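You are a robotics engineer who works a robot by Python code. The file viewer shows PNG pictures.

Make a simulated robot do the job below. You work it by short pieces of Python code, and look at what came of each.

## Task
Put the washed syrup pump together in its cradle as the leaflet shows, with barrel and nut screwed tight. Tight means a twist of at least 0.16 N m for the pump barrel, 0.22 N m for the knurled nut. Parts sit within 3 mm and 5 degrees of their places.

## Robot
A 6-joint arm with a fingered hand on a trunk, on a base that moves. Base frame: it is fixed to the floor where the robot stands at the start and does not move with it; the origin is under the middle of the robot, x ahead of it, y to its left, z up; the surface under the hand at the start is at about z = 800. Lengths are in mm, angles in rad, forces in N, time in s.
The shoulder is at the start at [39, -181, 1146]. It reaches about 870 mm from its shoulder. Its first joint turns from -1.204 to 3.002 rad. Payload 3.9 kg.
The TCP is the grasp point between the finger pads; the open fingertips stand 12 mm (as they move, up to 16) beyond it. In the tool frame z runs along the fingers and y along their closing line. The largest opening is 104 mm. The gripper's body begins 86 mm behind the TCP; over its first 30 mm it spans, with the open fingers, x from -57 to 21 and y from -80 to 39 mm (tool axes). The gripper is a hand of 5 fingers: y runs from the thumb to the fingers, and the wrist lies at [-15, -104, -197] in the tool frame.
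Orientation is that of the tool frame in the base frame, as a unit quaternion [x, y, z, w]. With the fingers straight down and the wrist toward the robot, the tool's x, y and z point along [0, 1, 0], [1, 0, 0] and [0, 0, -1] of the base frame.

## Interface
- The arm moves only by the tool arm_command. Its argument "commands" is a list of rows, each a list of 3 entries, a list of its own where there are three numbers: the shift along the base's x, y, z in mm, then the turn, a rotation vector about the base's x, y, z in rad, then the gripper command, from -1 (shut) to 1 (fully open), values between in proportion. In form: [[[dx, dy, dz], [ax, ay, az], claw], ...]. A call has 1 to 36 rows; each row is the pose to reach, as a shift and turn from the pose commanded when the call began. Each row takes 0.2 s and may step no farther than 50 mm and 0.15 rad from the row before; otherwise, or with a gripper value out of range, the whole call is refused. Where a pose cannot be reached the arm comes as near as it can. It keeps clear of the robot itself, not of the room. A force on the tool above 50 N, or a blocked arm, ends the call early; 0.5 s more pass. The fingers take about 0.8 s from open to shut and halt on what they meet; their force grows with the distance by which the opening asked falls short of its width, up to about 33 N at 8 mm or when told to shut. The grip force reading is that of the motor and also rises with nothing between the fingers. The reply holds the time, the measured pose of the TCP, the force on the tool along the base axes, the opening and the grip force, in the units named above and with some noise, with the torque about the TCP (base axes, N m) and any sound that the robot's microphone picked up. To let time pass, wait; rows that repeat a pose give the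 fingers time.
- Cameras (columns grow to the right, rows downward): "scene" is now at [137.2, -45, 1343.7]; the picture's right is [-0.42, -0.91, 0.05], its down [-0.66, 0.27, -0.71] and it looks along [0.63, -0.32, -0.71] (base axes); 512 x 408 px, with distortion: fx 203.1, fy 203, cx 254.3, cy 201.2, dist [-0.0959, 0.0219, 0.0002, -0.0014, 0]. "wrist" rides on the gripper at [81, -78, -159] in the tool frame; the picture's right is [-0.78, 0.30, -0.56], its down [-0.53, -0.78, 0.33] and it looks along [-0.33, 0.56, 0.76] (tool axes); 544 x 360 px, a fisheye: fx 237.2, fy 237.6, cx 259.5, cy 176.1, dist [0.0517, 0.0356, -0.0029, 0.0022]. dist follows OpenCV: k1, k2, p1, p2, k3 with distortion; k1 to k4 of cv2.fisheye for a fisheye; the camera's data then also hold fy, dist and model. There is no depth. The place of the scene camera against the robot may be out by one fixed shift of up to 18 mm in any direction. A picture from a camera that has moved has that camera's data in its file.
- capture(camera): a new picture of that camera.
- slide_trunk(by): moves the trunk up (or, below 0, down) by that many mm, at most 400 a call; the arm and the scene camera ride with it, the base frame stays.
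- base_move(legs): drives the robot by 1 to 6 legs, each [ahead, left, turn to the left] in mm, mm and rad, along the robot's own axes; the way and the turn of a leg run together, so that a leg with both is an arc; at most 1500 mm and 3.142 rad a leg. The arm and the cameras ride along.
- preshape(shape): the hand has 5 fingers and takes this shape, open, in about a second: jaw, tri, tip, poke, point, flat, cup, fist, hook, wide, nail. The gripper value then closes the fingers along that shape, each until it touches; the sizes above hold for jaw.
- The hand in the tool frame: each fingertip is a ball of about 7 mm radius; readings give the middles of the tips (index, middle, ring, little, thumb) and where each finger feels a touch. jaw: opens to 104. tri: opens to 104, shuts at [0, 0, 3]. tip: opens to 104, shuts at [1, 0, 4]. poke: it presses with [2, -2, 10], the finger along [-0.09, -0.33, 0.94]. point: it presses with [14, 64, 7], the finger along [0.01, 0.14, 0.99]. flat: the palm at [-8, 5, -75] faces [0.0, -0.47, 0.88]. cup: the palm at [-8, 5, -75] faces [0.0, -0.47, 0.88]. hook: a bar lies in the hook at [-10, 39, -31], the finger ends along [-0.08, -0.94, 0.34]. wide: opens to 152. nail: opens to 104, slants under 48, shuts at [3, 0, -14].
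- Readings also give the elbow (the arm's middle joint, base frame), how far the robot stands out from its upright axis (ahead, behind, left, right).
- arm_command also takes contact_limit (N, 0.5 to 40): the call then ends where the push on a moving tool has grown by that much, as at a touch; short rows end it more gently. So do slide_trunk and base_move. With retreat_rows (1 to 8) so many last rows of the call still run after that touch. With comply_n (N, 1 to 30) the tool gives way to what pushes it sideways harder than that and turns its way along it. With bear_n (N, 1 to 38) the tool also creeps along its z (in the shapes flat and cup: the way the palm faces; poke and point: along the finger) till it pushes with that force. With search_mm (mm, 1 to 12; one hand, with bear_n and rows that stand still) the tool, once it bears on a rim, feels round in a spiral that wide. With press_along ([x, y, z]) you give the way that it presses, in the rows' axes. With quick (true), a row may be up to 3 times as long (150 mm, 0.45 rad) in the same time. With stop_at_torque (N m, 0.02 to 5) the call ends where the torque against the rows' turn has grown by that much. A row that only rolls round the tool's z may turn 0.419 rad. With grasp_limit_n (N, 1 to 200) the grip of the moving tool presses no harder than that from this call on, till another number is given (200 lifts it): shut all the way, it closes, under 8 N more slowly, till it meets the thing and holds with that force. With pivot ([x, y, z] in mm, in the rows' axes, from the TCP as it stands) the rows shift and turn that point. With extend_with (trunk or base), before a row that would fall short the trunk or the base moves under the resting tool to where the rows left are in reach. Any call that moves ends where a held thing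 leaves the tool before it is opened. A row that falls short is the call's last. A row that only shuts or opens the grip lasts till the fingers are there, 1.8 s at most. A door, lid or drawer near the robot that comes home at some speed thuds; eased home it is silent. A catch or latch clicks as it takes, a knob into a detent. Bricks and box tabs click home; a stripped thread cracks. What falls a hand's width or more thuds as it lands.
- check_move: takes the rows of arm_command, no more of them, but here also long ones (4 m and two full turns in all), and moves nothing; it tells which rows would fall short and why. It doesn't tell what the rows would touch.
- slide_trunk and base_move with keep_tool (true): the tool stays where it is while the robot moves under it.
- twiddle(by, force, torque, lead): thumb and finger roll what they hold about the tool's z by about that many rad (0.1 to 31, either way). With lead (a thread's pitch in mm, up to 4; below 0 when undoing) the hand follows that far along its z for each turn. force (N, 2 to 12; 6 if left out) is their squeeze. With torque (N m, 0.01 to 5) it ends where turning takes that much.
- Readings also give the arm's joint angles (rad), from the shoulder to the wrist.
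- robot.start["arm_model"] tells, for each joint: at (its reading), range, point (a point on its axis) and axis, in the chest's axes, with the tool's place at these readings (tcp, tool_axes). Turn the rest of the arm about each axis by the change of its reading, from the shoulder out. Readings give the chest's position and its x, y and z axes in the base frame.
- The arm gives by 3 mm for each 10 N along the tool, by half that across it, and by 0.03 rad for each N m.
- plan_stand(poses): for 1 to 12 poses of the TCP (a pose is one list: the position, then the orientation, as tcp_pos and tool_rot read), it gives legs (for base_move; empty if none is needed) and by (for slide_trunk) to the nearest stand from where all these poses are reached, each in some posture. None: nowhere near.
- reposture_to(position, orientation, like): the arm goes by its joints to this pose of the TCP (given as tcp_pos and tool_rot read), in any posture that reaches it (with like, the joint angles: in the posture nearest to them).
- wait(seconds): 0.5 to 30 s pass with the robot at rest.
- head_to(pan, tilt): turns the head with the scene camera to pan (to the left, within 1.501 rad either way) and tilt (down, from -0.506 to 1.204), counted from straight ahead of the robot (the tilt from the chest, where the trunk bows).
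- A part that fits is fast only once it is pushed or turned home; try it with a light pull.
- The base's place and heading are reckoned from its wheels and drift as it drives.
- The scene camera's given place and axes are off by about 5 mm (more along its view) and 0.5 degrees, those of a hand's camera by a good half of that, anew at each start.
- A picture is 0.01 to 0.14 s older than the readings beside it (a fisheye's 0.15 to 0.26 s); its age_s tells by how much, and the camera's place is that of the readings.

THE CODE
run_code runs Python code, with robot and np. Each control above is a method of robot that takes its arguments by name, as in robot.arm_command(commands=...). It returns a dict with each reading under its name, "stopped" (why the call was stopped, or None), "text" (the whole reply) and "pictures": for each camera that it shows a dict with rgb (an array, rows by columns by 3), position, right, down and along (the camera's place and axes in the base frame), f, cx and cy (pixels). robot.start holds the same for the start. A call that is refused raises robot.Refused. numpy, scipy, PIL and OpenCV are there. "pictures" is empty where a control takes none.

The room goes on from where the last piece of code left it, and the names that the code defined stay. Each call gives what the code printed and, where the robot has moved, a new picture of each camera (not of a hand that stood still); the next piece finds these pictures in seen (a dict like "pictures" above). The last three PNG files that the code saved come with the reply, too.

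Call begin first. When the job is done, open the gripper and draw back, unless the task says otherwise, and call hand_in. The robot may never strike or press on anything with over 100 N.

Request:
begin()

```text
The code runs in /workdir/runs/start0.
clock: 0.0
tcp_pos: [590.5, -157.9, 1037.1]
tool_rot: [0.707, 0.707, 0.0, 0.0]
contact_force: [0.2, 0.2, -0.2]
torque: [0.0, 0.01, 0.03]
finger_gap: 103.7
gripper_force: 0.1
shape: jaw
fingertips: [[6.2, 58.0, 2.5], [-10.8, 59.5, 4.3], [-28.0, 59.6, 0.7], [-43.8, 57.0, -19.4], [0.2, -58.8, 2.6]]
joint angles: [1.061, -0.227, 0.0, 1.714, -0.241, -2.014, -0.037]
elbow: [320.0, -106.0, 984.3]
trunk travel left (down, up): [-254.0, 203.0]
robot x, y, heading: [2.2, 0.7, 0.0]
stands out: [666.0, 284.0, 284.0, 284.0]
chest position: [1.3, -2.0, 1148.8]
chest axes: [[0.9938, 0.0002, -0.1113], [0.0, 1.0, 0.0015], [0.1113, -0.0015, 0.9938]]
head pan, tilt: [-0.433, 0.682]
at 0 s; pictures: scene, wrist
```

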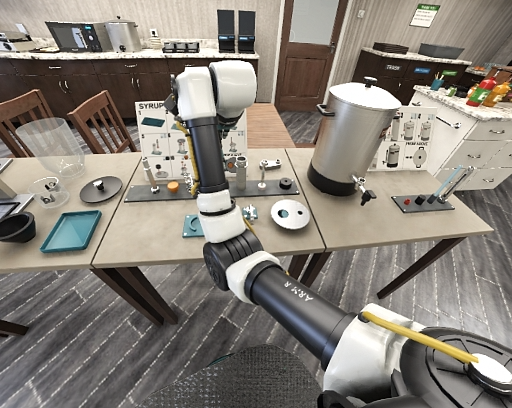

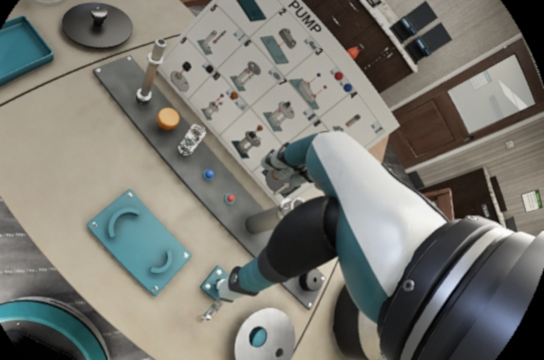

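```python
from PIL import Image
import cv2, json
s=robot.start
for k,v in s.items():
    if k!='pictures': print(k,v)
for k,p in s['pictures'].items():
    print(k,{a:b for a,b in p.items() if a!='rgb'})
def up(p,name,f=3,box=None):
    im=Image.fromarray(np.asarray(p['rgb'] if isinstance(p,dict) else p).astype(np.uint8))
    if box: im=im.crop(box)
    im=im.resize((int(im.width*f),int(im.height*f)),Image.LANCZOS); im.save(name)
up(s['pictures']['scene'],'a.png',5,(110,80,340,260))
up(s['pictures']['wrist'],'b.png',3)
```

```text
stopped None
text clock: 0.0
tcp_pos: [590.5, -157.9, 1037.1]
tool_rot: [0.707, 0.707, 0.0, 0.0]
contact_force: [0.2, 0.2, -0.2]
torque: [0.0, 0.01, 0.03]
finger_gap: 103.7
gripper_force: 0.1
shape: jaw
fingertips: [[6.2, 58.0, 2.5], [-10.8, 59.5, 4.3], [-28.0, 59.6, 0.7], [-43.8, 57.0, -19.4], [0.2, -58.8, 2.6]]
joint angles: [1.061, -0.227, 0.0, 1.714, -0.241, -2.014, -0.037]
elbow: [320.0, -106.0, 984.3]
trunk travel left (down, up): [-254.0, 203.0]
robot x, y, heading: [2.2, 0.7, 0.0]
stands out: [666.0, 284.0, 284.0, 284.0]
chest position: [1.3, -2.0, 1148.8]
chest axes: [[0.9938, 0.0002, -0.1113], [0.0, 1.0, 0.0015], [0.1113, -0.0015, 0.9938]]
head pan, tilt: [-0.433, 0.682]
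clock 0.0
tcp_pos [590.5, -157.9, 1037.1]
tool_rot [0.707, 0.707, 0.0, 0.0]
contact_force [0.2, 0.2, -0.2]
torque [0.0, 0.01, 0.03]
finger_gap 103.7
gripper_force 0.1
shape jaw
fingertips [[6.2, 58.0, 2.5], [-10.8, 59.5, 4.3], [-28.0, 59.6, 0.7], [-43.8, 57.0, -19.4], [0.2, -58.8, 2.6]]
joint angles [1.061, -0.227, 0.0, 1.714, -0.241, -2.014, -0.037]
elbow [320.0, -106.0, 984.3]
trunk travel left (down, up) [-254.0, 203.0]
robot x, y, heading [2.2, 0.7, 0.0]
stands out [666.0, 284.0, 284.0, 284.0]
chest position [1.3, -2.0, 1148.8]
chest axes [[0.9938, 0.0002, -0.1113], [0.0, 1.0, 0.0015], [0.1113, -0.0015, 0.9938]]
head pan, tilt [-0.433, 0.682]
arm_model {'at': [1.06081, -0.22724, 0.0, 1.71409, -0.24155, -2.01341, -0.03648], 'range': [[-1.15192, 2.96706], [-0.40143, 2.56563], [0.0, 0.0], [0.03491, 2.51327], [-2.86234, 2.86234], [-2.00713, 2.00713], [-3.00197, 3.00197]], 'point': [[37.2, -109.9, 1.0], [37.2, -179.6, 1.1], [121.7, -157.3, -45.9], [333.5, -105.2, -129.6], [395.6, -101.6, -49.4], [468.0, -169.6, 141.3], [505.9, -169.8, 101.5]], 'axis': [[-0.0002, -1.0, 0.0015], [-0.4861, -0.0012, -0.8739], [0.0, 0.0, 0.0], [0.1967, -0.9745, -0.1081], [0.3596, -0.0308, 0.9326], [-0.0271, -0.9994, -0.0226], [0.6889, -0.0023, -0.7249]], 'slides': [False, False, False, False, False, False, False], 'tcp': [594.3, -155.2, -42.8], 'tool_axes': [[0.0007, 1.0, -0.0025], [0.9935, -0.0004, 0.1139], [0.1139, -0.0026, -0.9935]]}
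scene {'position': array([ 137.2,  -45. , 1343.7]), 'right': array([-0.4172, -0.9077,  0.0453]), 'down': array([-0.655 ,  0.2657, -0.7073]), 'along': array([ 0.63  , -0.3248, -0.7054]), 'f': 203.1, 'cx': 254.3, 'cy': 201.2, 'fy': 203.0, 'dist': array([-0.0959,  0.0219,  0.0002, -0.0014,  0.    ]), 'model': 'radial', 'age_s': 0.075}
wrist {'position': array([ 511.8,  -77.2, 1196.1]), 'right': array([ 0.2944, -0.7771,  0.5563]), 'down': array([-0.7782, -0.5328, -0.3324]), 'along': array([ 0.5548, -0.335 , -0.7616]), 'f': 237.2, 'cx': 259.5, 'cy': 176.1, 'fy': 237.6, 'dist': array([ 0.0517,  0.0356, -0.0029,  0.0022]), 'model': 'fisheye', 'age_s': 0.213}
at 0 s; pictures: a.png, b.png
```

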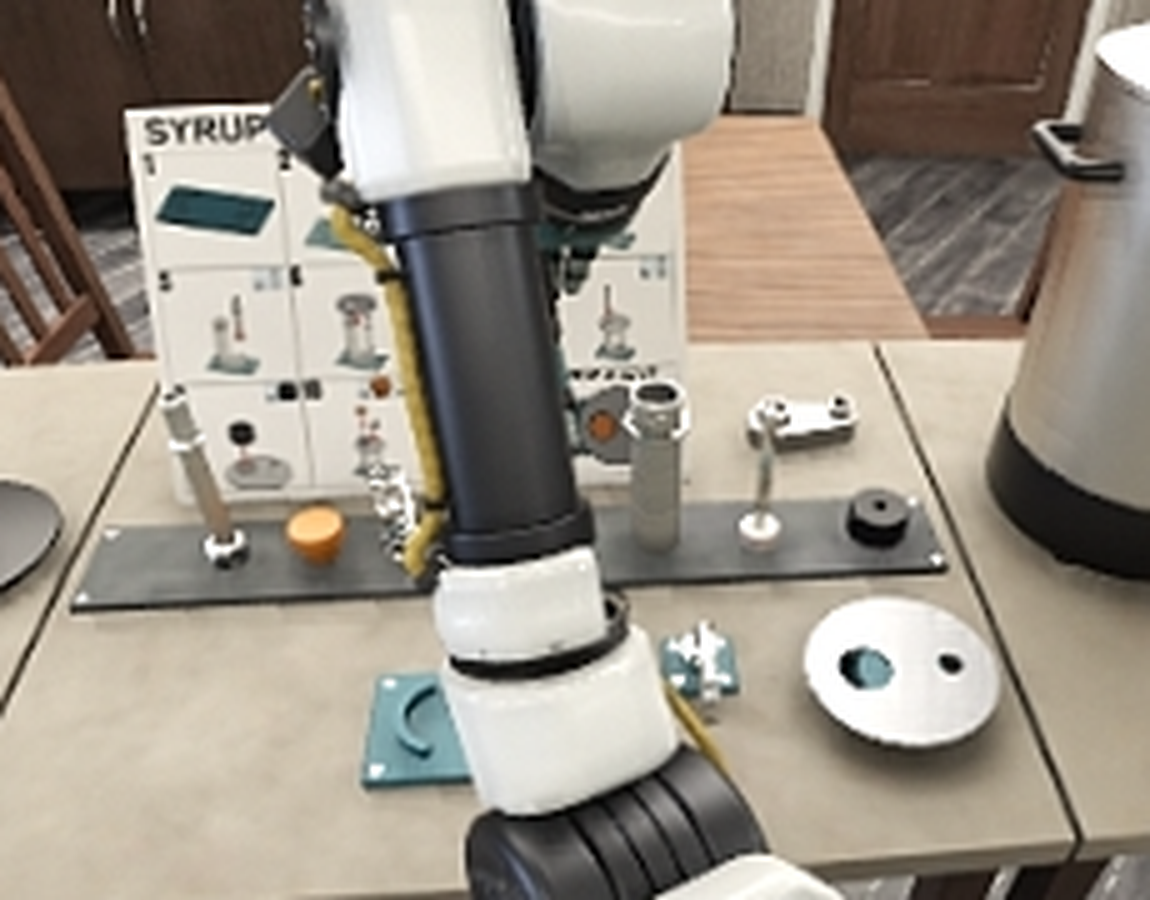

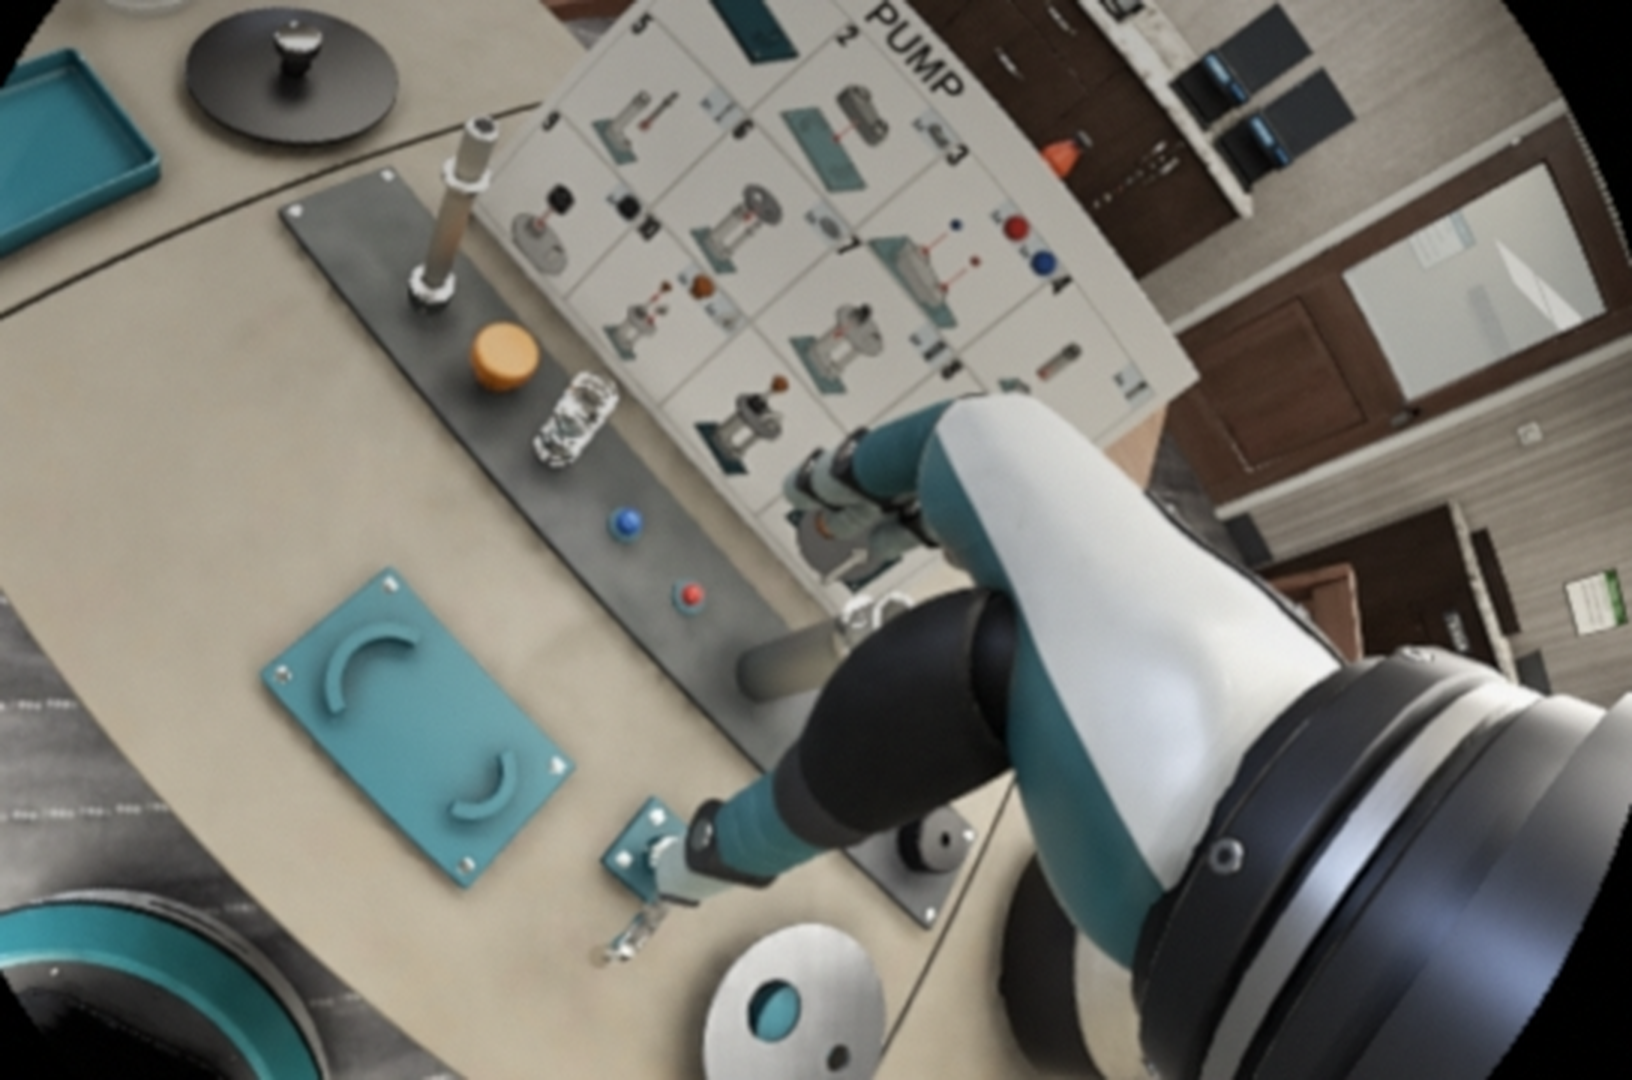

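```python
from scipy.spatial.transform import Rotation as Rot
import numpy as np
np.set_printoptions(precision=3,suppress=True,linewidth=160)
def camR(p):
    R=np.stack([p['right'],p['down'],p['along']],1).astype(float)
    U,_,Vt=np.linalg.svd(R); return U@Vt
def camK(p): return np.array([[p['f'],0,p['cx']],[0,p.get('fy',p['f']),p['cy']],[0,0,1.]])
def proj(p,X):
    X=np.atleast_2d(np.asarray(X,float)); Y=(X-p['position'])@camR(p)
    d=p['dist']
    if p['model']=='fisheye':
        r=np.hypot(Y[:,0],Y[:,1])+1e-12; th=np.arctan2(r,Y[:,2])
        td=th*(1+d[0]*th**2+d[1]*th**4+d[2]*th**6+d[3]*th**8)
        x=Y[:,0]/r*td; y=Y[:,1]/r*td
    else:
        z=np.maximum(Y[:,2],1e-6); a=Y[:,0]/z; b=Y[:,1]/z; r2=a*a+b*b
        k=1+d[0]*r2+d[1]*r2**2+d[4]*r2**3
        x=a*k+2*d[2]*a*b+d[3]*(r2+2*a*a); y=b*k+d[2]*(r2+2*b*b)+2*d[3]*a*b
    return np.stack([p['f']*x+p['cx'],p['fy']*y+p['cy']],1)
def ray(p,uv):
    u,v=uv; d=p['dist']
    if p['model']=='fisheye':
        x=(u-p['cx'])/p['f']; y=(v-p['cy'])/p['fy']; td=np.hypot(x,y)+1e-12; th=td
        for _ in range(30):
            f=th*(1+d[0]*th**2+d[1]*th**4+d[2]*th**6+d[3]*th**8)-td
            th-=f/(1+3*d[0]*th**2+5*d[1]*th**4+7*d[2]*th**6+9*d[3]*th**8)
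        c=np.array([x/td*np.sin(th),y/td*np.sin(th),np.cos(th)])
    else:
        q=cv2.undistortPointsIter(np.array([[[u,v]]],float),camK(p),np.array(d,float),None,None,(3,100,1e-9))[0,0]
        c=np.array([q[0],q[1],1]); c/=np.linalg.norm(c)
    return camR(p)@c
def onz(p,uv,z):
    r=ray(p,uv); return p['position']+r*(z-p['position'][2])/r[2]
def tri(obs):
    A=np.zeros((3,3)); b=np.zeros(3)
    for p,uv in obs:
        r=ray(p,uv); M=np.eye(3)-np.outer(r,r); A+=M; b+=M@p['position']
    X=np.linalg.solve(A,b)
    return X,[np.round(proj(p,X)[0]-uv,1).tolist() for p,uv in obs]
def warp(p,P):
    uv=proj(p,P.reshape(-1,3)).reshape(P.shape[0],P.shape[1],2).astype(np.float32)
    return cv2.remap(np.asarray(p['rgb']).astype(np.uint8),uv[...,0],uv[...,1],cv2.INTER_CUBIC)
def vcam(p,target,fov_mm,N=900,upv=(0,0,1)):
    # virtual pinhole camera aimed at target, upright
    a=np.asarray(target,float)-p['position']; D=np.linalg.norm(a); a/=D
    r=np.cross(a,upv); r/=np.linalg.norm(r); d=np.cross(a,r)
    f=N*D/fov_mm
    q=dict(position=p['position'].copy(),right=r,down=d,along=a,f=f,fy=f,cx=N/2,cy=N/2,dist=np.zeros(5),model='radial')
    g=(np.arange(N)-N/2)/f
    P=p['position']+100*(a+g[None,:,None]*r+g[:,None,None]*d)
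    q['rgb']=warp(p,P); return q
def save(q,name):
    Image.fromarray(q['rgb'] if isinstance(q,dict) else q).save(name)
def ortho(p,z,x0,x1,y0,y1,s=3,grid=50):
    # top view: up = +x, left = +y
    xs=np.arange(x1,x0,-1/s); ys=np.arange(y1,y0,-1/s)
    P=np.stack(np.broadcast_arrays(xs[:,None],ys[None,:],z+0.),-1)
    im=warp(p,P).copy()
    if grid:
        for x in np.arange(np.ceil(x0/grid)*grid,x1,grid):
            v=int(round((x1-x)*s)); cv2.line(im,(0,v),(12,v),(255,0,0),1); cv2.putText(im,str(int(x)),(14,v+4),0,.4,(255,0,0),1)
            for y in np.arange(np.ceil(y0/grid)*grid,y1,grid):
                cv2.drawMarker(im,(int(round((y1-y)*s)),v),(255,0,0),cv2.MARKER_CROSS,5,1)
        for y in np.arange(np.ceil(y0/grid)*grid,y1,grid):
            u=int(round((y1-y)*s)); cv2.line(im,(u,0),(u,12),(255,0,0),1); cv2.putText(im,str(int(y)),(u-12,24),0,.4,(255,0,0),1)
    return im
S0=s['pictures']['scene']; W0=s['pictures']['wrist']
for nm,a,b in [('orange',(110+315/5,80+523/5),(505/3,350/3)),('cradle NL screw',(110+376/5,80+771/5),(283/3,676/3)),('rack NL screw',(110+80/5,80+597/5),(295/3,211/3)),('rack NR',(110+936/5,80+560/5),(930/3,914/3)),('tube top',(110+174/5,80+397/5),(484/3,127/3)),('nut',(110+879/5,80+505/5),(945/3,839/3))]:
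    print(nm,tri([(S0,a),(W0,b)]))
save(ortho(W0,803,350,850,-450,250,2),'a.png')
save(ortho(S0,803,350,850,-450,250,2),'b.png')
save(vcam(W0,[760,-50,920],450),'c.png')
```

```text
orange (array([744.67 , -30.962, 869.91 ]), [[0.4, 0.0], [-0.6, -0.7]])
cradle NL screw (array([548.706, -27.429, 825.561]), [[0.6, -0.1], [-1.1, -0.9]])
rack NL screw (array([774.303, 138.234, 828.559]), [[1.5, 0.6], [-1.0, -2.8]])
rack NR (array([ 585.103, -458.974,  820.76 ]), [[-0.4, 0.6], [1.3, 0.0]])
tube top (array([763.913,  29.403, 977.046]), [[1.1, 0.7], [-0.5, -2.8]])
nut (array([ 631.694, -429.907,  848.441]), [[-0.4, 0.7], [1.5, -0.0]])
at 0 s; pictures: a.png, b.png, c.png
```

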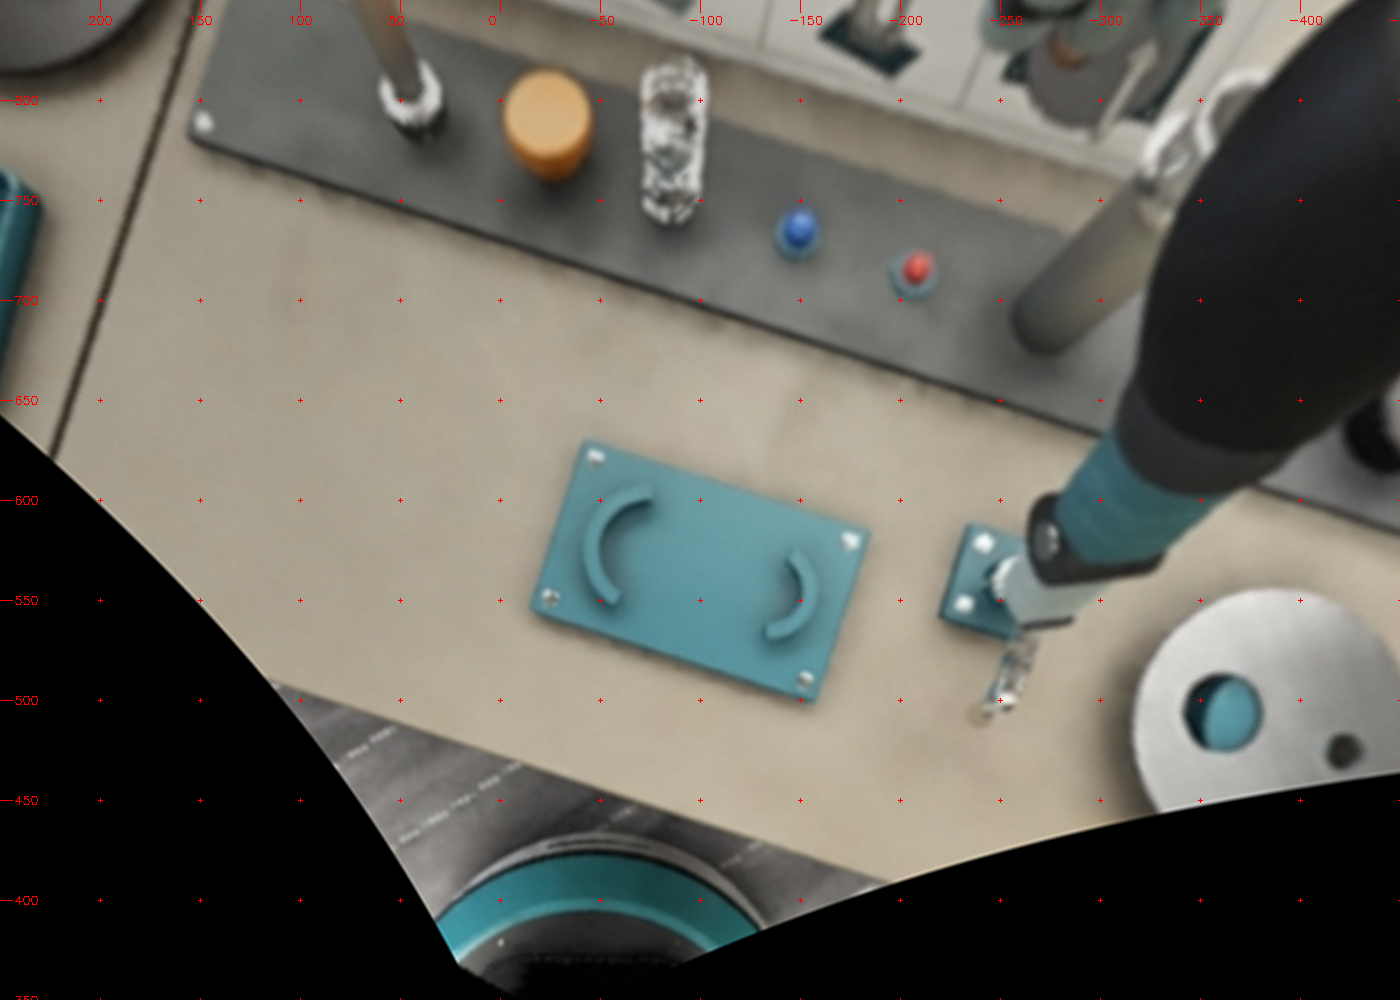

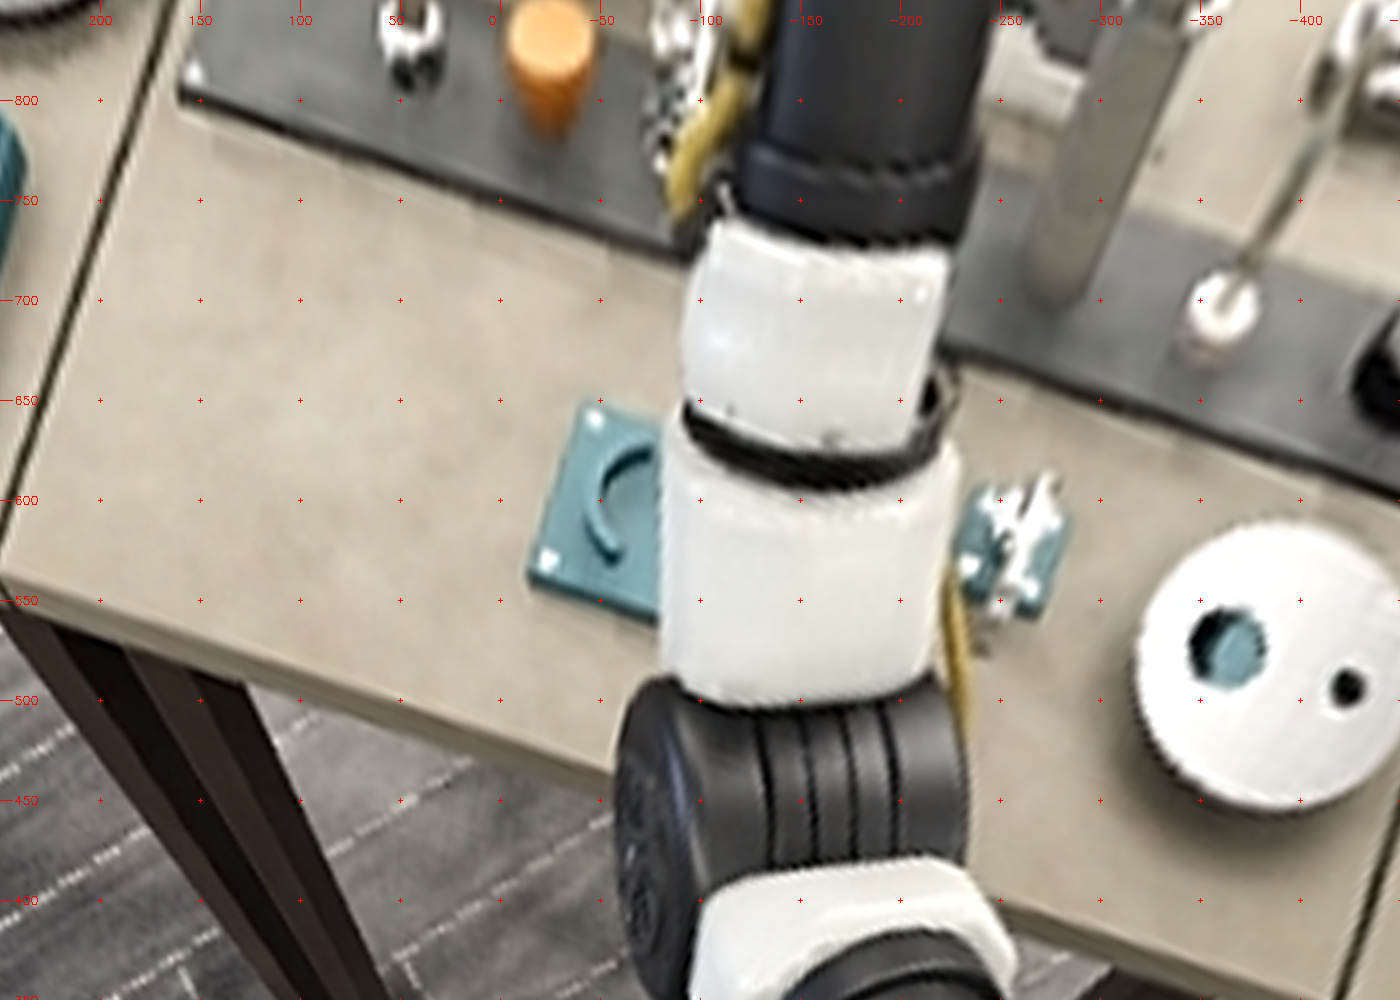

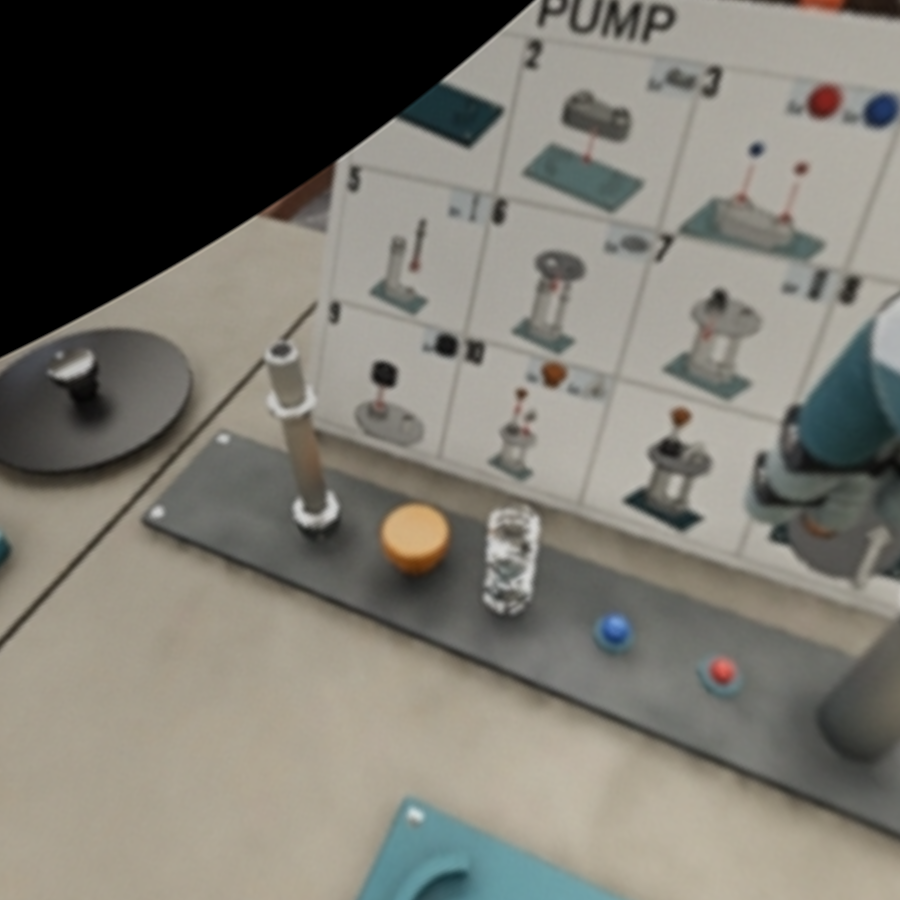

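```python
from scipy.optimize import least_squares
AM=s['arm_model']; QAT=np.array(AM['at']); QR=np.array(AM['range']); JP=np.array(AM['point']); JA=np.array(AM['axis'])
IDX=[0,1,3,4,5,6]
T0=np.array(AM['tcp']); R0=np.array(AM['tool_axes']).T
def orth(R):
    U,_,Vt=np.linalg.svd(R); return U@Vt
R0=orth(R0)
def fk_chest(q,pts=False):
    R=np.eye(3); t=np.zeros(3); out=[]
    for i in IDX:
        a=JA[i]/np.linalg.norm(JA[i]); Ri=Rot.from_rotvec(a*(q[i]-QAT[i])).as_matrix()
        out.append(R@JP[i]+t)
        t=t+R@(JP[i]-Ri@JP[i]); R=R@Ri
    if pts: return R@T0+t,R@R0,out
    return R@T0+t,R@R0
ST=dict(last=s)
def chest(r=None):
    r=r or ST['last']; return np.array(r['chest position']),orth(np.array(r['chest axes']).T)
def ik(P,R,q0=None,ch=None):
    cp,cR=ch or chest(); q0=np.array(ST['last']['joint angles'] if q0 is None else q0,float)
    Pc=cR.T@(np.asarray(P)-cp); Rc=cR.T@R
    def res(x):
        q=np.zeros(7); q[IDX]=x; p,r=fk_chest(q)
        return np.r_[p-Pc,200*Rot.from_matrix(r@Rc.T).as_rotvec()]
    lo=QR[IDX,0]; hi=QR[IDX,1]
    o=least_squares(res,np.clip(q0[IDX],lo+1e-4,hi-1e-4),bounds=(lo,hi))
    q=np.zeros(7); q[IDX]=o.x
    return q,np.linalg.norm(o.fun)
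RD=np.array([[0,1,0],[1,0,0],[0,0,-1.]]).T
def Rz(a): return Rot.from_rotvec([0,0,np.radians(a)]).as_matrix()
def Ry(a): return Rot.from_rotvec([0,np.radians(a),0]).as_matrix()
def Rx(a): return Rot.from_rotvec([np.radians(a),0,0]).as_matrix()
def TR(yaw=0,pitch=0,roll=0):
    # pitch>0: fingers point forward (away from robot)
    return Rz(yaw)@Ry(-pitch)@Rx(roll)@RD
CP=np.array([81,-78,-159.]); 
CR=orth(RD.T@camR(W0))
print(CR.T, RD.T@(W0['position']-np.array(s['tcp_pos'])))
for yaw in range(-90,136,15):
    print(yaw,[ (lambda a:(round(a[1]),np.round(a[0][5],2)))(ik(P,TR(yaw))) for P in ([560,-100,850],[560,-100,1000],[720,-150,850],[720,-150,1000],[760,40,950],[620,-430,850])])
print(robot.check_move(commands=[[[0,0,0],[0,-0.5,0],1]])['text'])
```

```text
[[-0.777  0.294 -0.556]
 [-0.533 -0.778  0.332]
 [-0.335  0.555  0.762]] [  80.7  -78.7 -159. ]
-90 [(32, np.float64(-2.0)), (67, np.float64(-2.01)), (34, np.float64(-1.47)), (30, np.float64(-1.67)), (110, np.float64(-1.46)), (0, np.float64(-1.67))]
-75 [(40, np.float64(-1.89)), (54, np.float64(-2.01)), (16, np.float64(-1.37)), (12, np.float64(-1.58)), (95, np.float64(-1.36)), (0, np.float64(-1.61))]
-60 [(43, np.float64(-1.78)), (47, np.float64(-2.01)), (0, np.float64(-1.34)), (0, np.float64(-1.6)), (79, np.float64(-1.25)), (0, np.float64(-1.55))]
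-45 [(41, np.float64(-1.69)), (42, np.float64(-2.01)), (0, np.float64(-1.33)), (0, np.float64(-1.58)), (62, np.float64(-1.15)), (0, np.float64(-1.49))]
-30 [(34, np.float64(-1.62)), (35, np.float64(-1.97)), (0, np.float64(-1.28)), (0, np.float64(-1.55)), (44, np.float64(-1.06)), (0, np.float64(-1.45))]
-15 [(22, np.float64(-1.59)), (24, np.float64(-1.95)), (0, np.float64(-1.26)), (0, np.float64(-1.54)), (27, np.float64(-1.0)), (0, np.float64(-1.42))]
0 [(7, np.float64(-1.59)), (9, np.float64(-1.96)), (0, np.float64(-1.27)), (0, np.float64(-1.55)), (11, np.float64(-0.97)), (0, np.float64(-1.41))]
15 [(0, np.float64(-1.65)), (0, np.float64(-2.01)), (0, np.float64(-1.29)), (0, np.float64(-1.57)), (8, np.float64(-0.98)), (0, np.float64(-1.43))]
30 [(0, np.float64(-1.73)), (14, np.float64(-2.01)), (0, np.float64(-1.33)), (0, np.float64(-1.59)), (12, np.float64(-1.01)), (0, np.float64(-1.5))]
45 [(0, np.float64(-1.81)), (27, np.float64(-2.01)), (0, np.float64(-1.35)), (0, np.float64(-1.6)), (21, np.float64(-1.07)), (0, np.float64(-1.59))]
60 [(0, np.float64(-1.89)), (34, np.float64(-2.01)), (6, np.float64(-1.3)), (3, np.float64(-1.51)), (35, np.float64(-1.15)), (4, np.float64(-1.59))]
75 [(0, np.float64(-1.97)), (43, np.float64(-2.01)), (24, np.float64(-1.39)), (20, np.float64(-1.59)), (51, np.float64(-1.25)), (21, np.float64(-1.68))]
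90 [(12, np.float64(-2.01)), (57, np.float64(-2.01)), (42, np.float64(-1.49)), (39, np.float64(-1.69)), (68, np.float64(-1.34)), (37, np.float64(-1.77))]
105 [(34, np.float64(-2.01)), (78, np.float64(-2.01)), (59, np.float64(-1.58)), (56, np.float64(-1.78)), (86, np.float64(-1.44)), (50, np.float64(-1.85))]
120 [(33, np.float64(-2.01)), (103, np.float64(-2.01)), (74, np.float64(-1.67)), (72, np.float64(-1.86)), (104, np.float64(-1.53)), (61, np.float64(-1.91))]
135 [(16, np.float64(-1.93)), (131, np.float64(-2.01)), (87, np.float64(-1.74)), (86, np.float64(-1.94)), (120, np.float64(-1.62)), (68, np.float64(-1.95))]
would fall short: row 1 (row 1: the arm would meet the robot's body; short by 0.0 mm and 0.122 rad; the last pose is in reach with the trunk moved by -100.0 mm; with extend_with the robot looks for a place from which the rows are in reach)
fingertips at the last pose, as now bent (base frame): [[641.0, -151.0, 1064.0], [643.0, -168.0, 1064.0], [641.0, -185.0, 1068.0], [630.0, -200.0, 1083.0], [538.0, -157.0, 1009.0]]
at 0 s; pictures: scene, wrist
```

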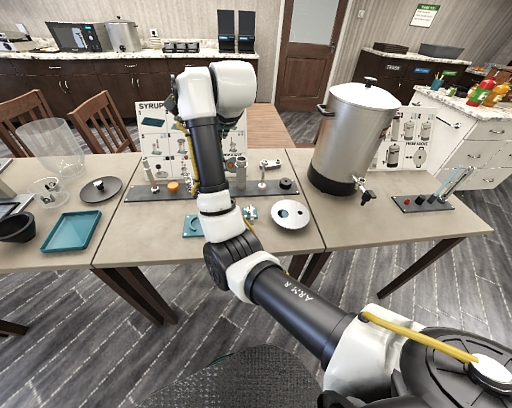

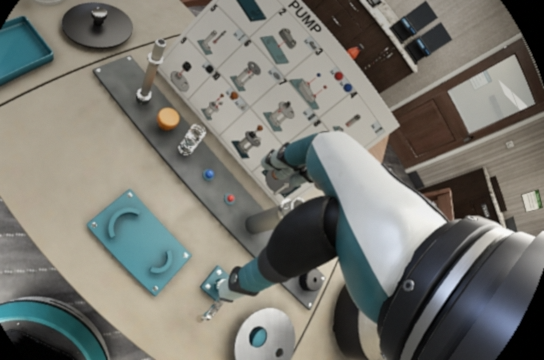

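```python
def reach(P,ch=None,yaws=range(-90,121,15)):
    ok=[]; q=np.array([0.6,-0.1,0,1.3,0,-1.5,0])
    for y in yaws:
        qq,e=ik(P,TR(y),q,ch)
        if e<1: ok.append(y)
    return (min(ok),max(ok)) if ok else None
for z in (850,1000):
    print('z',z)
    for x in (750,680,610,540,470):
        print(x,[str(reach([x,y,z])) for y in (0,-100,-200,-300,-400,-500,-600)])
# leaflet
for nm,a,b in [('1 pic',(110+272/5,80+205/5),(797/3,55/3)),('5',(110+165/5,80+283/5),(641/3,22/3)),('9',(110+178/5,80+394/5),(552/3,121/3)),('or10',(110+381/5,80+386/5),(702/3,287/3)),('nut9',(110+241/5,80+433/5),(560/3,199/3)),('orlast',(110+601/5,80+425/5),(824/3,525/3))]:
    print(nm,tri([(S0,a),(W0,b)]))
```

```text
z 850
750 ['(0, 15)', '(-30, 30)', '(-45, 30)', '(-45, 15)', 'None', 'None', 'None']
680 ['(30, 75)', '(-75, 75)', '(-75, 60)', '(-90, 45)', '(-75, 30)', '(-60, 0)', 'None']
610 ['(45, 105)', '(0, 120)', '(-90, 105)', '(-90, 90)', '(-90, 60)', '(-90, 30)', '(-75, 0)']
540 ['(75, 75)', '(15, 75)', '(-90, 75)', '(-90, 75)', '(-90, 75)', '(-90, 60)', '(-90, 30)']
470 ['None', '(30, 45)', '(-90, 75)', '(-75, 90)', '(-75, 90)', '(-90, 75)', '(-90, 45)']
z 1000
750 ['(-15, 30)', '(-30, 30)', '(-45, 30)', '(-45, 15)', 'None', 'None', 'None']
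680 ['(30, 75)', '(-75, 75)', '(-90, 75)', '(-90, 60)', '(-75, 30)', '(-60, 0)', 'None']
610 ['(45, 75)', '(0, 120)', '(-75, 45)', '(-75, 60)', '(-90, 60)', '(-90, 30)', '(-75, 0)']
540 ['None', 'None', '(-60, -30)', '(15, 45)', '(-30, 60)', '(-75, 45)', '(-90, 30)']
470 ['None', 'None', 'None', '(15, 60)', '(-15, 60)', '(-45, 60)', '(-75, 45)']
1 pic (array([ 914.459,  -60.157, 1027.123]), [[0.8, 1.0], [0.6, -2.4]])
5 (array([929.267,  28.556, 975.65 ]), [[0.8, 0.9], [0.4, -2.3]])
9 (array([885.907,  39.771, 907.014]), [[1.3, 0.7], [-0.6, -2.7]])
or10 (array([ 819.19 , -100.796,  922.771]), [[0.1, -0.0], [-0.1, -0.1]])
nut9 (array([853.084,   3.619, 884.584]), [[0.9, 0.3], [-0.7, -1.6]])
orlast (array([ 766.933, -249.911,  879.154]), [[-0.9, 0.8], [2.6, 0.5]])
at 0 s; pictures: none, as the robot has not moved
```

```python
LOG=[]
def upd(r,quiet=False):
    ST['last']=r; LOG.append({k:v for k,v in r.items() if k!='pictures'})
    if not quiet: brief(r)
    return r
def brief(r):
    txt=[l for l in r['text'].split('\n') if not any(l.startswith(k) for k in ('clock','tcp_pos','tool_rot','contact_force','torque:','finger_gap','gripper_force','shape','fingertips:','joint angles','elbow','trunk travel','robot x','stands out','chest','head pan'))]
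    print('t',r['clock'],'p',r['tcp_pos'],'F',r['contact_force'],'T',r['torque'],'gap',r['finger_gap'],'gf',r['gripper_force'],'| stopped:',r['stopped'],'|',' ; '.join(txt))
r=upd(robot.slide_trunk(by=80)); print(r['text'])
r=upd(robot.base_move(legs=[[85,140,0]])); print(r['text'])
```

```text
t 1.5 p [591.4, -157.4, 1115.8] F [0.3, -0.7, -0.2] T [0.02, 0.0, 0.0] gap 103.7 gf 0.1 | stopped: None | 
clock: 1.5
tcp_pos: [591.4, -157.4, 1115.8]
tool_rot: [0.707, 0.707, 0.0, 0.002]
contact_force: [0.3, -0.7, -0.2]
torque: [0.02, 0.0, 0.0]
finger_gap: 103.7
gripper_force: 0.1
shape: jaw
fingertips: [[6.2, 58.0, 2.5], [-10.8, 59.5, 4.3], [-28.0, 59.6, 0.7], [-43.8, 57.0, -19.4], [0.2, -58.8, 2.6]]
joint angles: [1.005, -0.213, 0.0, 1.642, -0.222, -1.953, -0.019]
elbow: [304.5, -110.5, 1068.4]
trunk travel left (down, up): [-334.0, 123.0]
robot x, y, heading: [2.2, 0.7, 0.0]
stands out: [666.0, 284.0, 284.0, 284.0]
chest position: [-16.8, -3.3, 1230.4]
chest axes: [[0.9991, 0.0001, -0.0429], [0.0, 1.0, 0.0016], [0.0429, -0.0016, 0.9991]]
head pan, tilt: [-0.433, 0.682]
t 3.6 p [673.3, -19.5, 1117.2] F [-0.4, 1.1, 0.6] T [-0.01, -0.01, 0.01] gap 103.7 gf 0.0 | stopped: None | 
clock: 3.6
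tcp_pos: [673.3, -19.5, 1117.2]
tool_rot: [0.707, 0.707, 0.0, 0.0]
contact_force: [-0.4, 1.1, 0.6]
torque: [-0.01, -0.01, 0.01]
finger_gap: 103.7
gripper_force: 0.0
shape: jaw
fingertips: [[6.2, 58.0, 2.5], [-10.8, 59.5, 4.3], [-28.0, 59.6, 0.7], [-43.8, 57.0, -19.4], [0.2, -58.8, 2.6]]
joint angles: [1.009, -0.211, 0.0, 1.642, -0.218, -1.96, -0.017]
elbow: [388.3, 25.5, 1071.6]
trunk travel left (down, up): [-334.0, 123.0]
robot x, y, heading: [88.3, 140.7, 0.003]
stands out: [666.0, 318.0, 290.0, 291.0]
chest position: [67.4, 136.9, 1229.5]
chest axes: [[0.9991, 0.0009, -0.043], [-0.0008, 1.0, 0.0014], [0.043, -0.0014, 0.9991]]
head pan, tilt: [-0.433, 0.682]
at 4 s; pictures: scene, wrist
```

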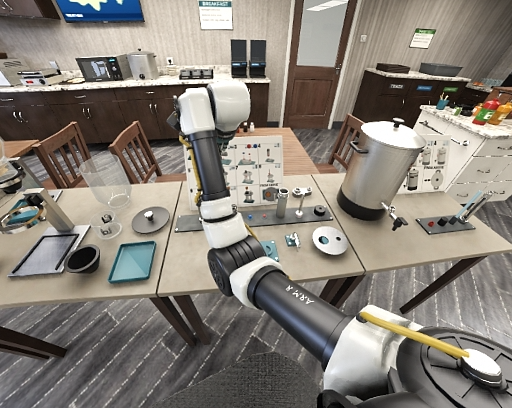

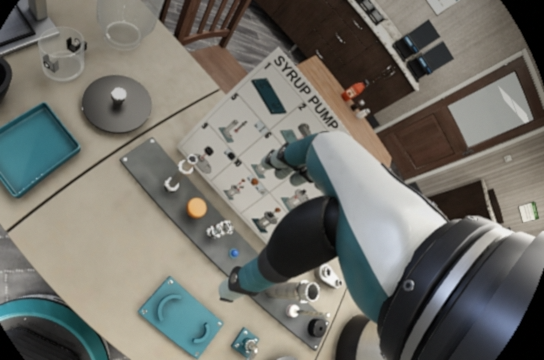

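```python
TA=-17.5
def tf(n,u,z): return Rz(TA)@np.array([n,u,z],float)
def ft(P): return Rz(TA).T@np.asarray(P,float)
def pose(r=None):
    r=r or ST['last']; return np.array(r['tcp_pos'],float),Rot.from_quat(r['tool_rot']).as_matrix()
ST['g']=1.0
def mkrows(P,R=None,g=None,step=40,astep=0.12,start=None):
    P0,R0_=start or pose(); R=R0_ if R is None else R; g=ST['g'] if g is None else g
    d=np.asarray(P,float)-P0; w=Rot.from_matrix(R@R0_.T).as_rotvec()
    n=int(max(1,np.ceil(np.linalg.norm(d)/step),np.ceil(np.linalg.norm(w)/astep)))
    return [[(d*k/n).tolist(),(w*k/n).tolist(),float(g)] for k in range(1,n+1)]
def goto(P,R=None,g=None,step=40,astep=0.12,hold=0,check=True,quiet=False,**kw):
    rows=mkrows(P,R,g,step,astep); rows+= [rows[-1]]*hold
    if check:
        c=robot.check_move(commands=rows)['text']
        if 'would fall short' in c: print('NOT MOVED:',c.split('\n')[0]); return None
    r=robot.arm_command(commands=rows,**kw); ST['g']=rows[-1][2]
    return upd(r,quiet)
PICS={}
def cap(name=None,cam='wrist'):
    r=robot.capture(camera=cam); p=r['pictures'][cam]; p['tcp']=pose(r) if 'tcp_pos' in r else pose()
    if name: PICS[name]=p
    return p
PICS['w1']=seen['wrist']; PICS['s1']=seen['scene']
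def campose(P,R):
    q=dict(W0); Rc=R@CR; q.update(position=np.asarray(P)+R@CP,right=Rc[:,0],down=Rc[:,1],along=Rc[:,2]); q.pop('rgb'); return q
def leaf(u,z): return tf(790+(z-820)*0.48,u,z)
r=upd(robot.preshape(shape='fist'))
for (n,u,z,yaw,pit) in [(760,60,1080,-30,45),(760,60,1080,-17,45),(760,60,1060,-40,60),(760,-50,1060,-40,60),(760,-50,1060,-17,60)]:
    P=tf(n,u,z); R=TR(yaw,pit); q,e=ik(P,R); c=campose(P,R)
    print((n,u,z,yaw,pit),q,round(e,1),ft(c['position']),[proj(c,leaf(uu,zz))[0].round() for uu,zz in ((250,1030),(250,850),(-50,1030),(-50,850))])
    print(robot.check_move(commands=mkrows(P,R))['text'].split('\n')[0])
```

```text
t 5.2 p [673.1, -19.7, 1117.2] F [-1.6, -0.8, 0.1] T [0.01, 0.01, 0.01] gap 0.0 gf 0.1 | stopped: None | 
(760, 60, 1080, -30, 45) [ 0.605 -0.036  0.     1.612 -0.724 -0.894  0.554] 0.0 [ 613.92   175.352 1137.276] [array([ 63., 115.]), array([-10., 279.]), array([260., 220.]), array([210., 335.])]
every row is in reach
(760, 60, 1080, -17, 45) [ 0.564  0.076  0.     1.732 -0.324 -0.874  0.316] 0.0 [ 591.715  139.534 1137.276] [array([ 98., 122.]), array([ 18., 258.]), array([279., 237.]), array([218., 350.])]
every row is in reach
(760, 60, 1060, -40, 60) [ 0.515 -0.033  0.     1.399 -1.434 -0.71   1.247] 0.0 [ 627.75   202.454 1071.95 ] [array([ 29., 105.]), array([-78., 326.]), array([238., 223.]), array([205., 354.])]
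every row is in reach
(760, -50, 1060, -40, 60) [ 0.423  0.239  0.     1.512 -1.133 -0.695  1.208] 0.0 [ 627.75    92.454 1071.95 ] [array([-78.,  35.]), array([-240.,  274.]), array([181., 194.]), array([132., 356.])]
every row is in reach
(760, -50, 1060, -17, 60) [ 0.304  0.458  0.     1.621 -0.609 -0.364  1.005] 0.0 [ 582.602   29.455 1071.95 ] [array([25., 87.]), array([-92., 222.]), array([214., 212.]), array([146., 358.])]
every row is in reach
at 5 s; pictures: scene, wrist
```

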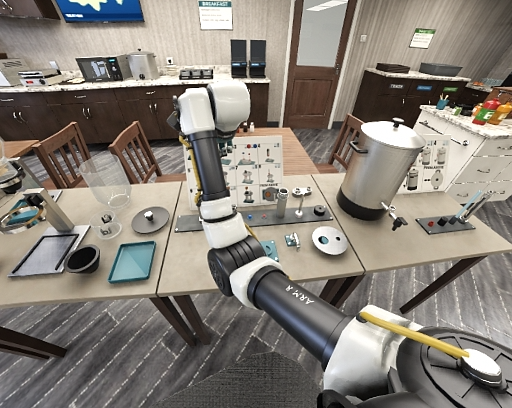

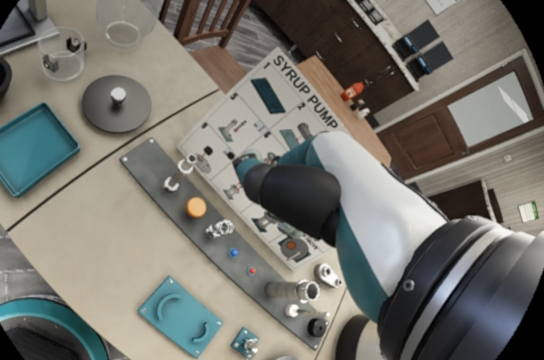

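```python
r=goto(tf(770,70,1070),TR(-17,35),hold=2)
p=cap('l1'); print(p.keys(), p['age_s'])
def leafimg(p,u0=310,u1=-130,z0=1090,z1=800,s=3,n0=790,sl=0.48):
    L=np.hypot(1,sl)
    us=np.arange(u0,u1,-1/s); zs=np.arange(z0,z1,-1/s/L)
    P=np.stack(np.broadcast_arrays((n0+(zs-820)*sl)[:,None],us[None,:],zs[:,None]),-1)@Rz(TA).T
    return warp(p,P)
save(leafimg(p),'a.png')
```

```text
t 7.9 p [755.8, -162.6, 1073.8] F [0.5, 0.2, -0.2] T [0.01, 0.0, -0.02] gap 0.0 gf 0.0 | stopped: None | mean force: [0.1, -0.37, 0.04] ; joints allow a turn about the tool's z of: [2.618, -3.142]
dict_keys(['position', 'right', 'down', 'along', 'f', 'cx', 'cy', 'fy', 'dist', 'model', 'age_s', 'rgb', 'tcp']) 0.211
at 8 s; pictures: scene, wrist, a.png
```

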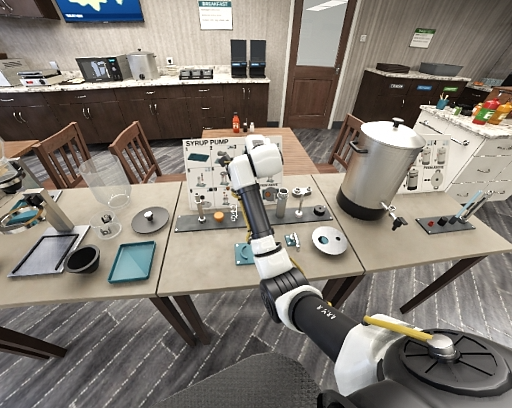

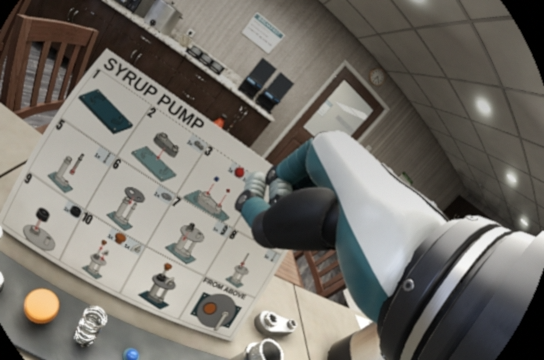

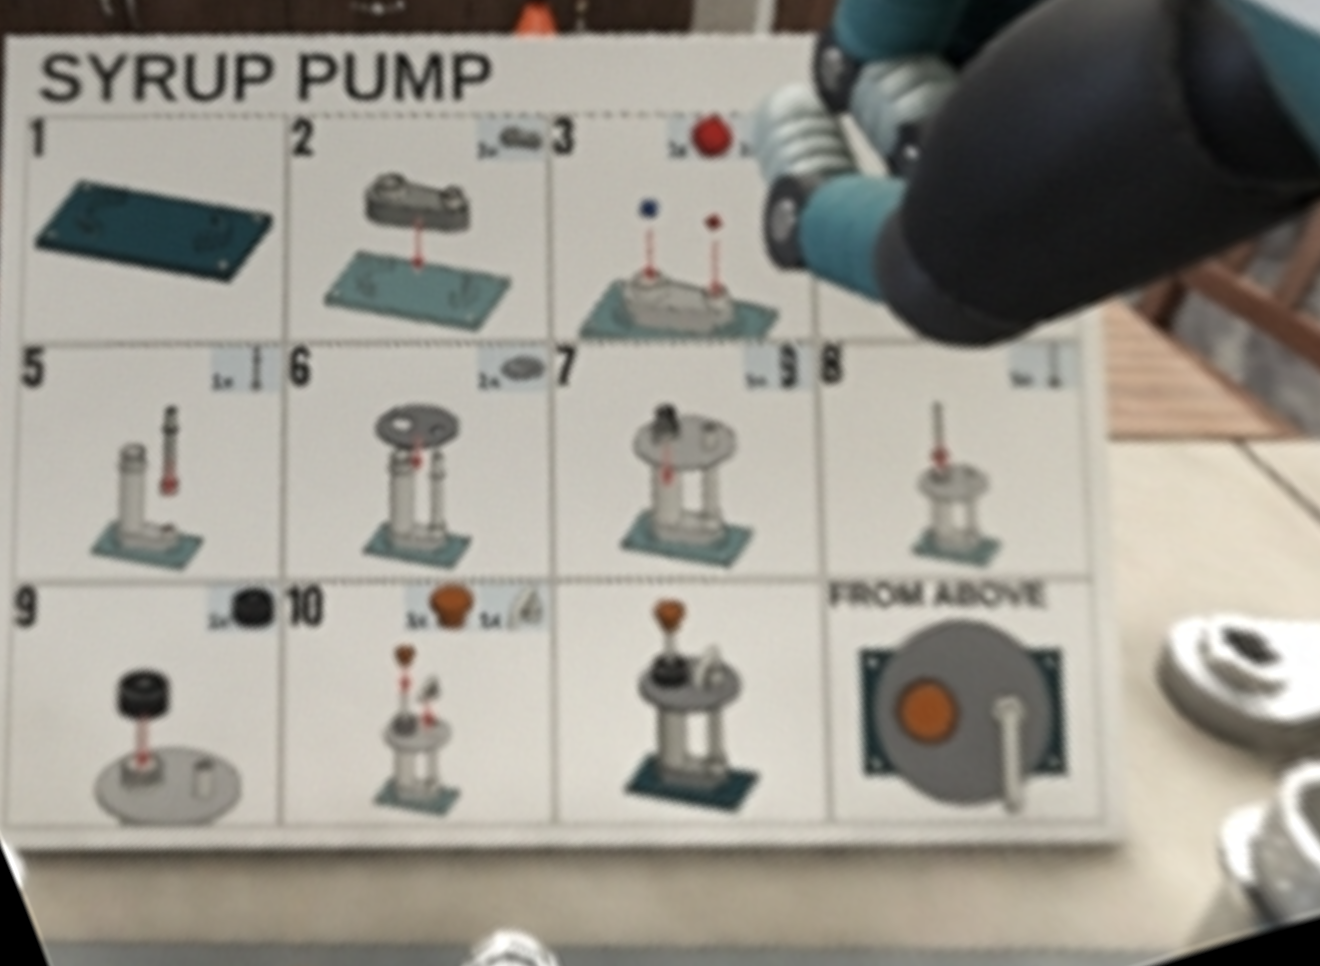

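```python
def capavg(name=None,n=3,cam='wrist'):
    ps=[cap(None,cam) for _ in range(n)]
    p=dict(ps[-1]); p['rgb']=np.clip(np.mean([np.asarray(q['rgb'],float) for q in ps],0).round(),0,255).astype(np.uint8)
    for k in ('position','right','down','along'): p[k]=np.mean([q[k] for q in ps],0)
    p['tcp']=(np.mean([q['tcp'][0] for q in ps],0),orth(np.mean([q['tcp'][1] for q in ps],0)))
    if name: PICS[name]=p
    return p
L1=PICS['l1']; W1=PICS['w1']
print('TL',(lambda a:(ft(a[0]),a[1]))(tri([(L1,(106,48)),(W1,(278,46))])))
print('BR',(lambda a:(ft(a[0]),a[1]))(tri([(L1,(232,339)),(W1,(292,270))])))
print('or',(lambda a:(ft(a[0]),a[1]))(tri([(L1,(120,238)),(W1,(253,182))])))
r=goto(tf(820,-40,1045),TR(-25,45),hold=2)
p=capavg('l2')
save(leafimg(p,200,-90,1090,820,4.5),'a.png')
```

```text
TL (array([ 967.8  ,  335.665, 1065.37 ]), [[0.5, -0.1], [-0.4, 0.0]])
BR (array([750.044,  -3.8  , 924.718]), [[-2.4, -0.1], [1.2, 0.8]])
or (array([855.404, 160.455, 880.24 ]), [[-0.6, 0.5], [0.5, -0.2]])
t 9.3 p [768.3, -286.1, 1042.0] F [0.1, -0.5, 0.4] T [-0.01, 0.03, 0.01] gap 0.0 gf 0.0 | stopped: None | mean force: [-0.05, 0.06, -0.15] ; joints allow a turn about the tool's z of: [2.618, -2.967]
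at 9 s; pictures: scene, wrist, a.png
```

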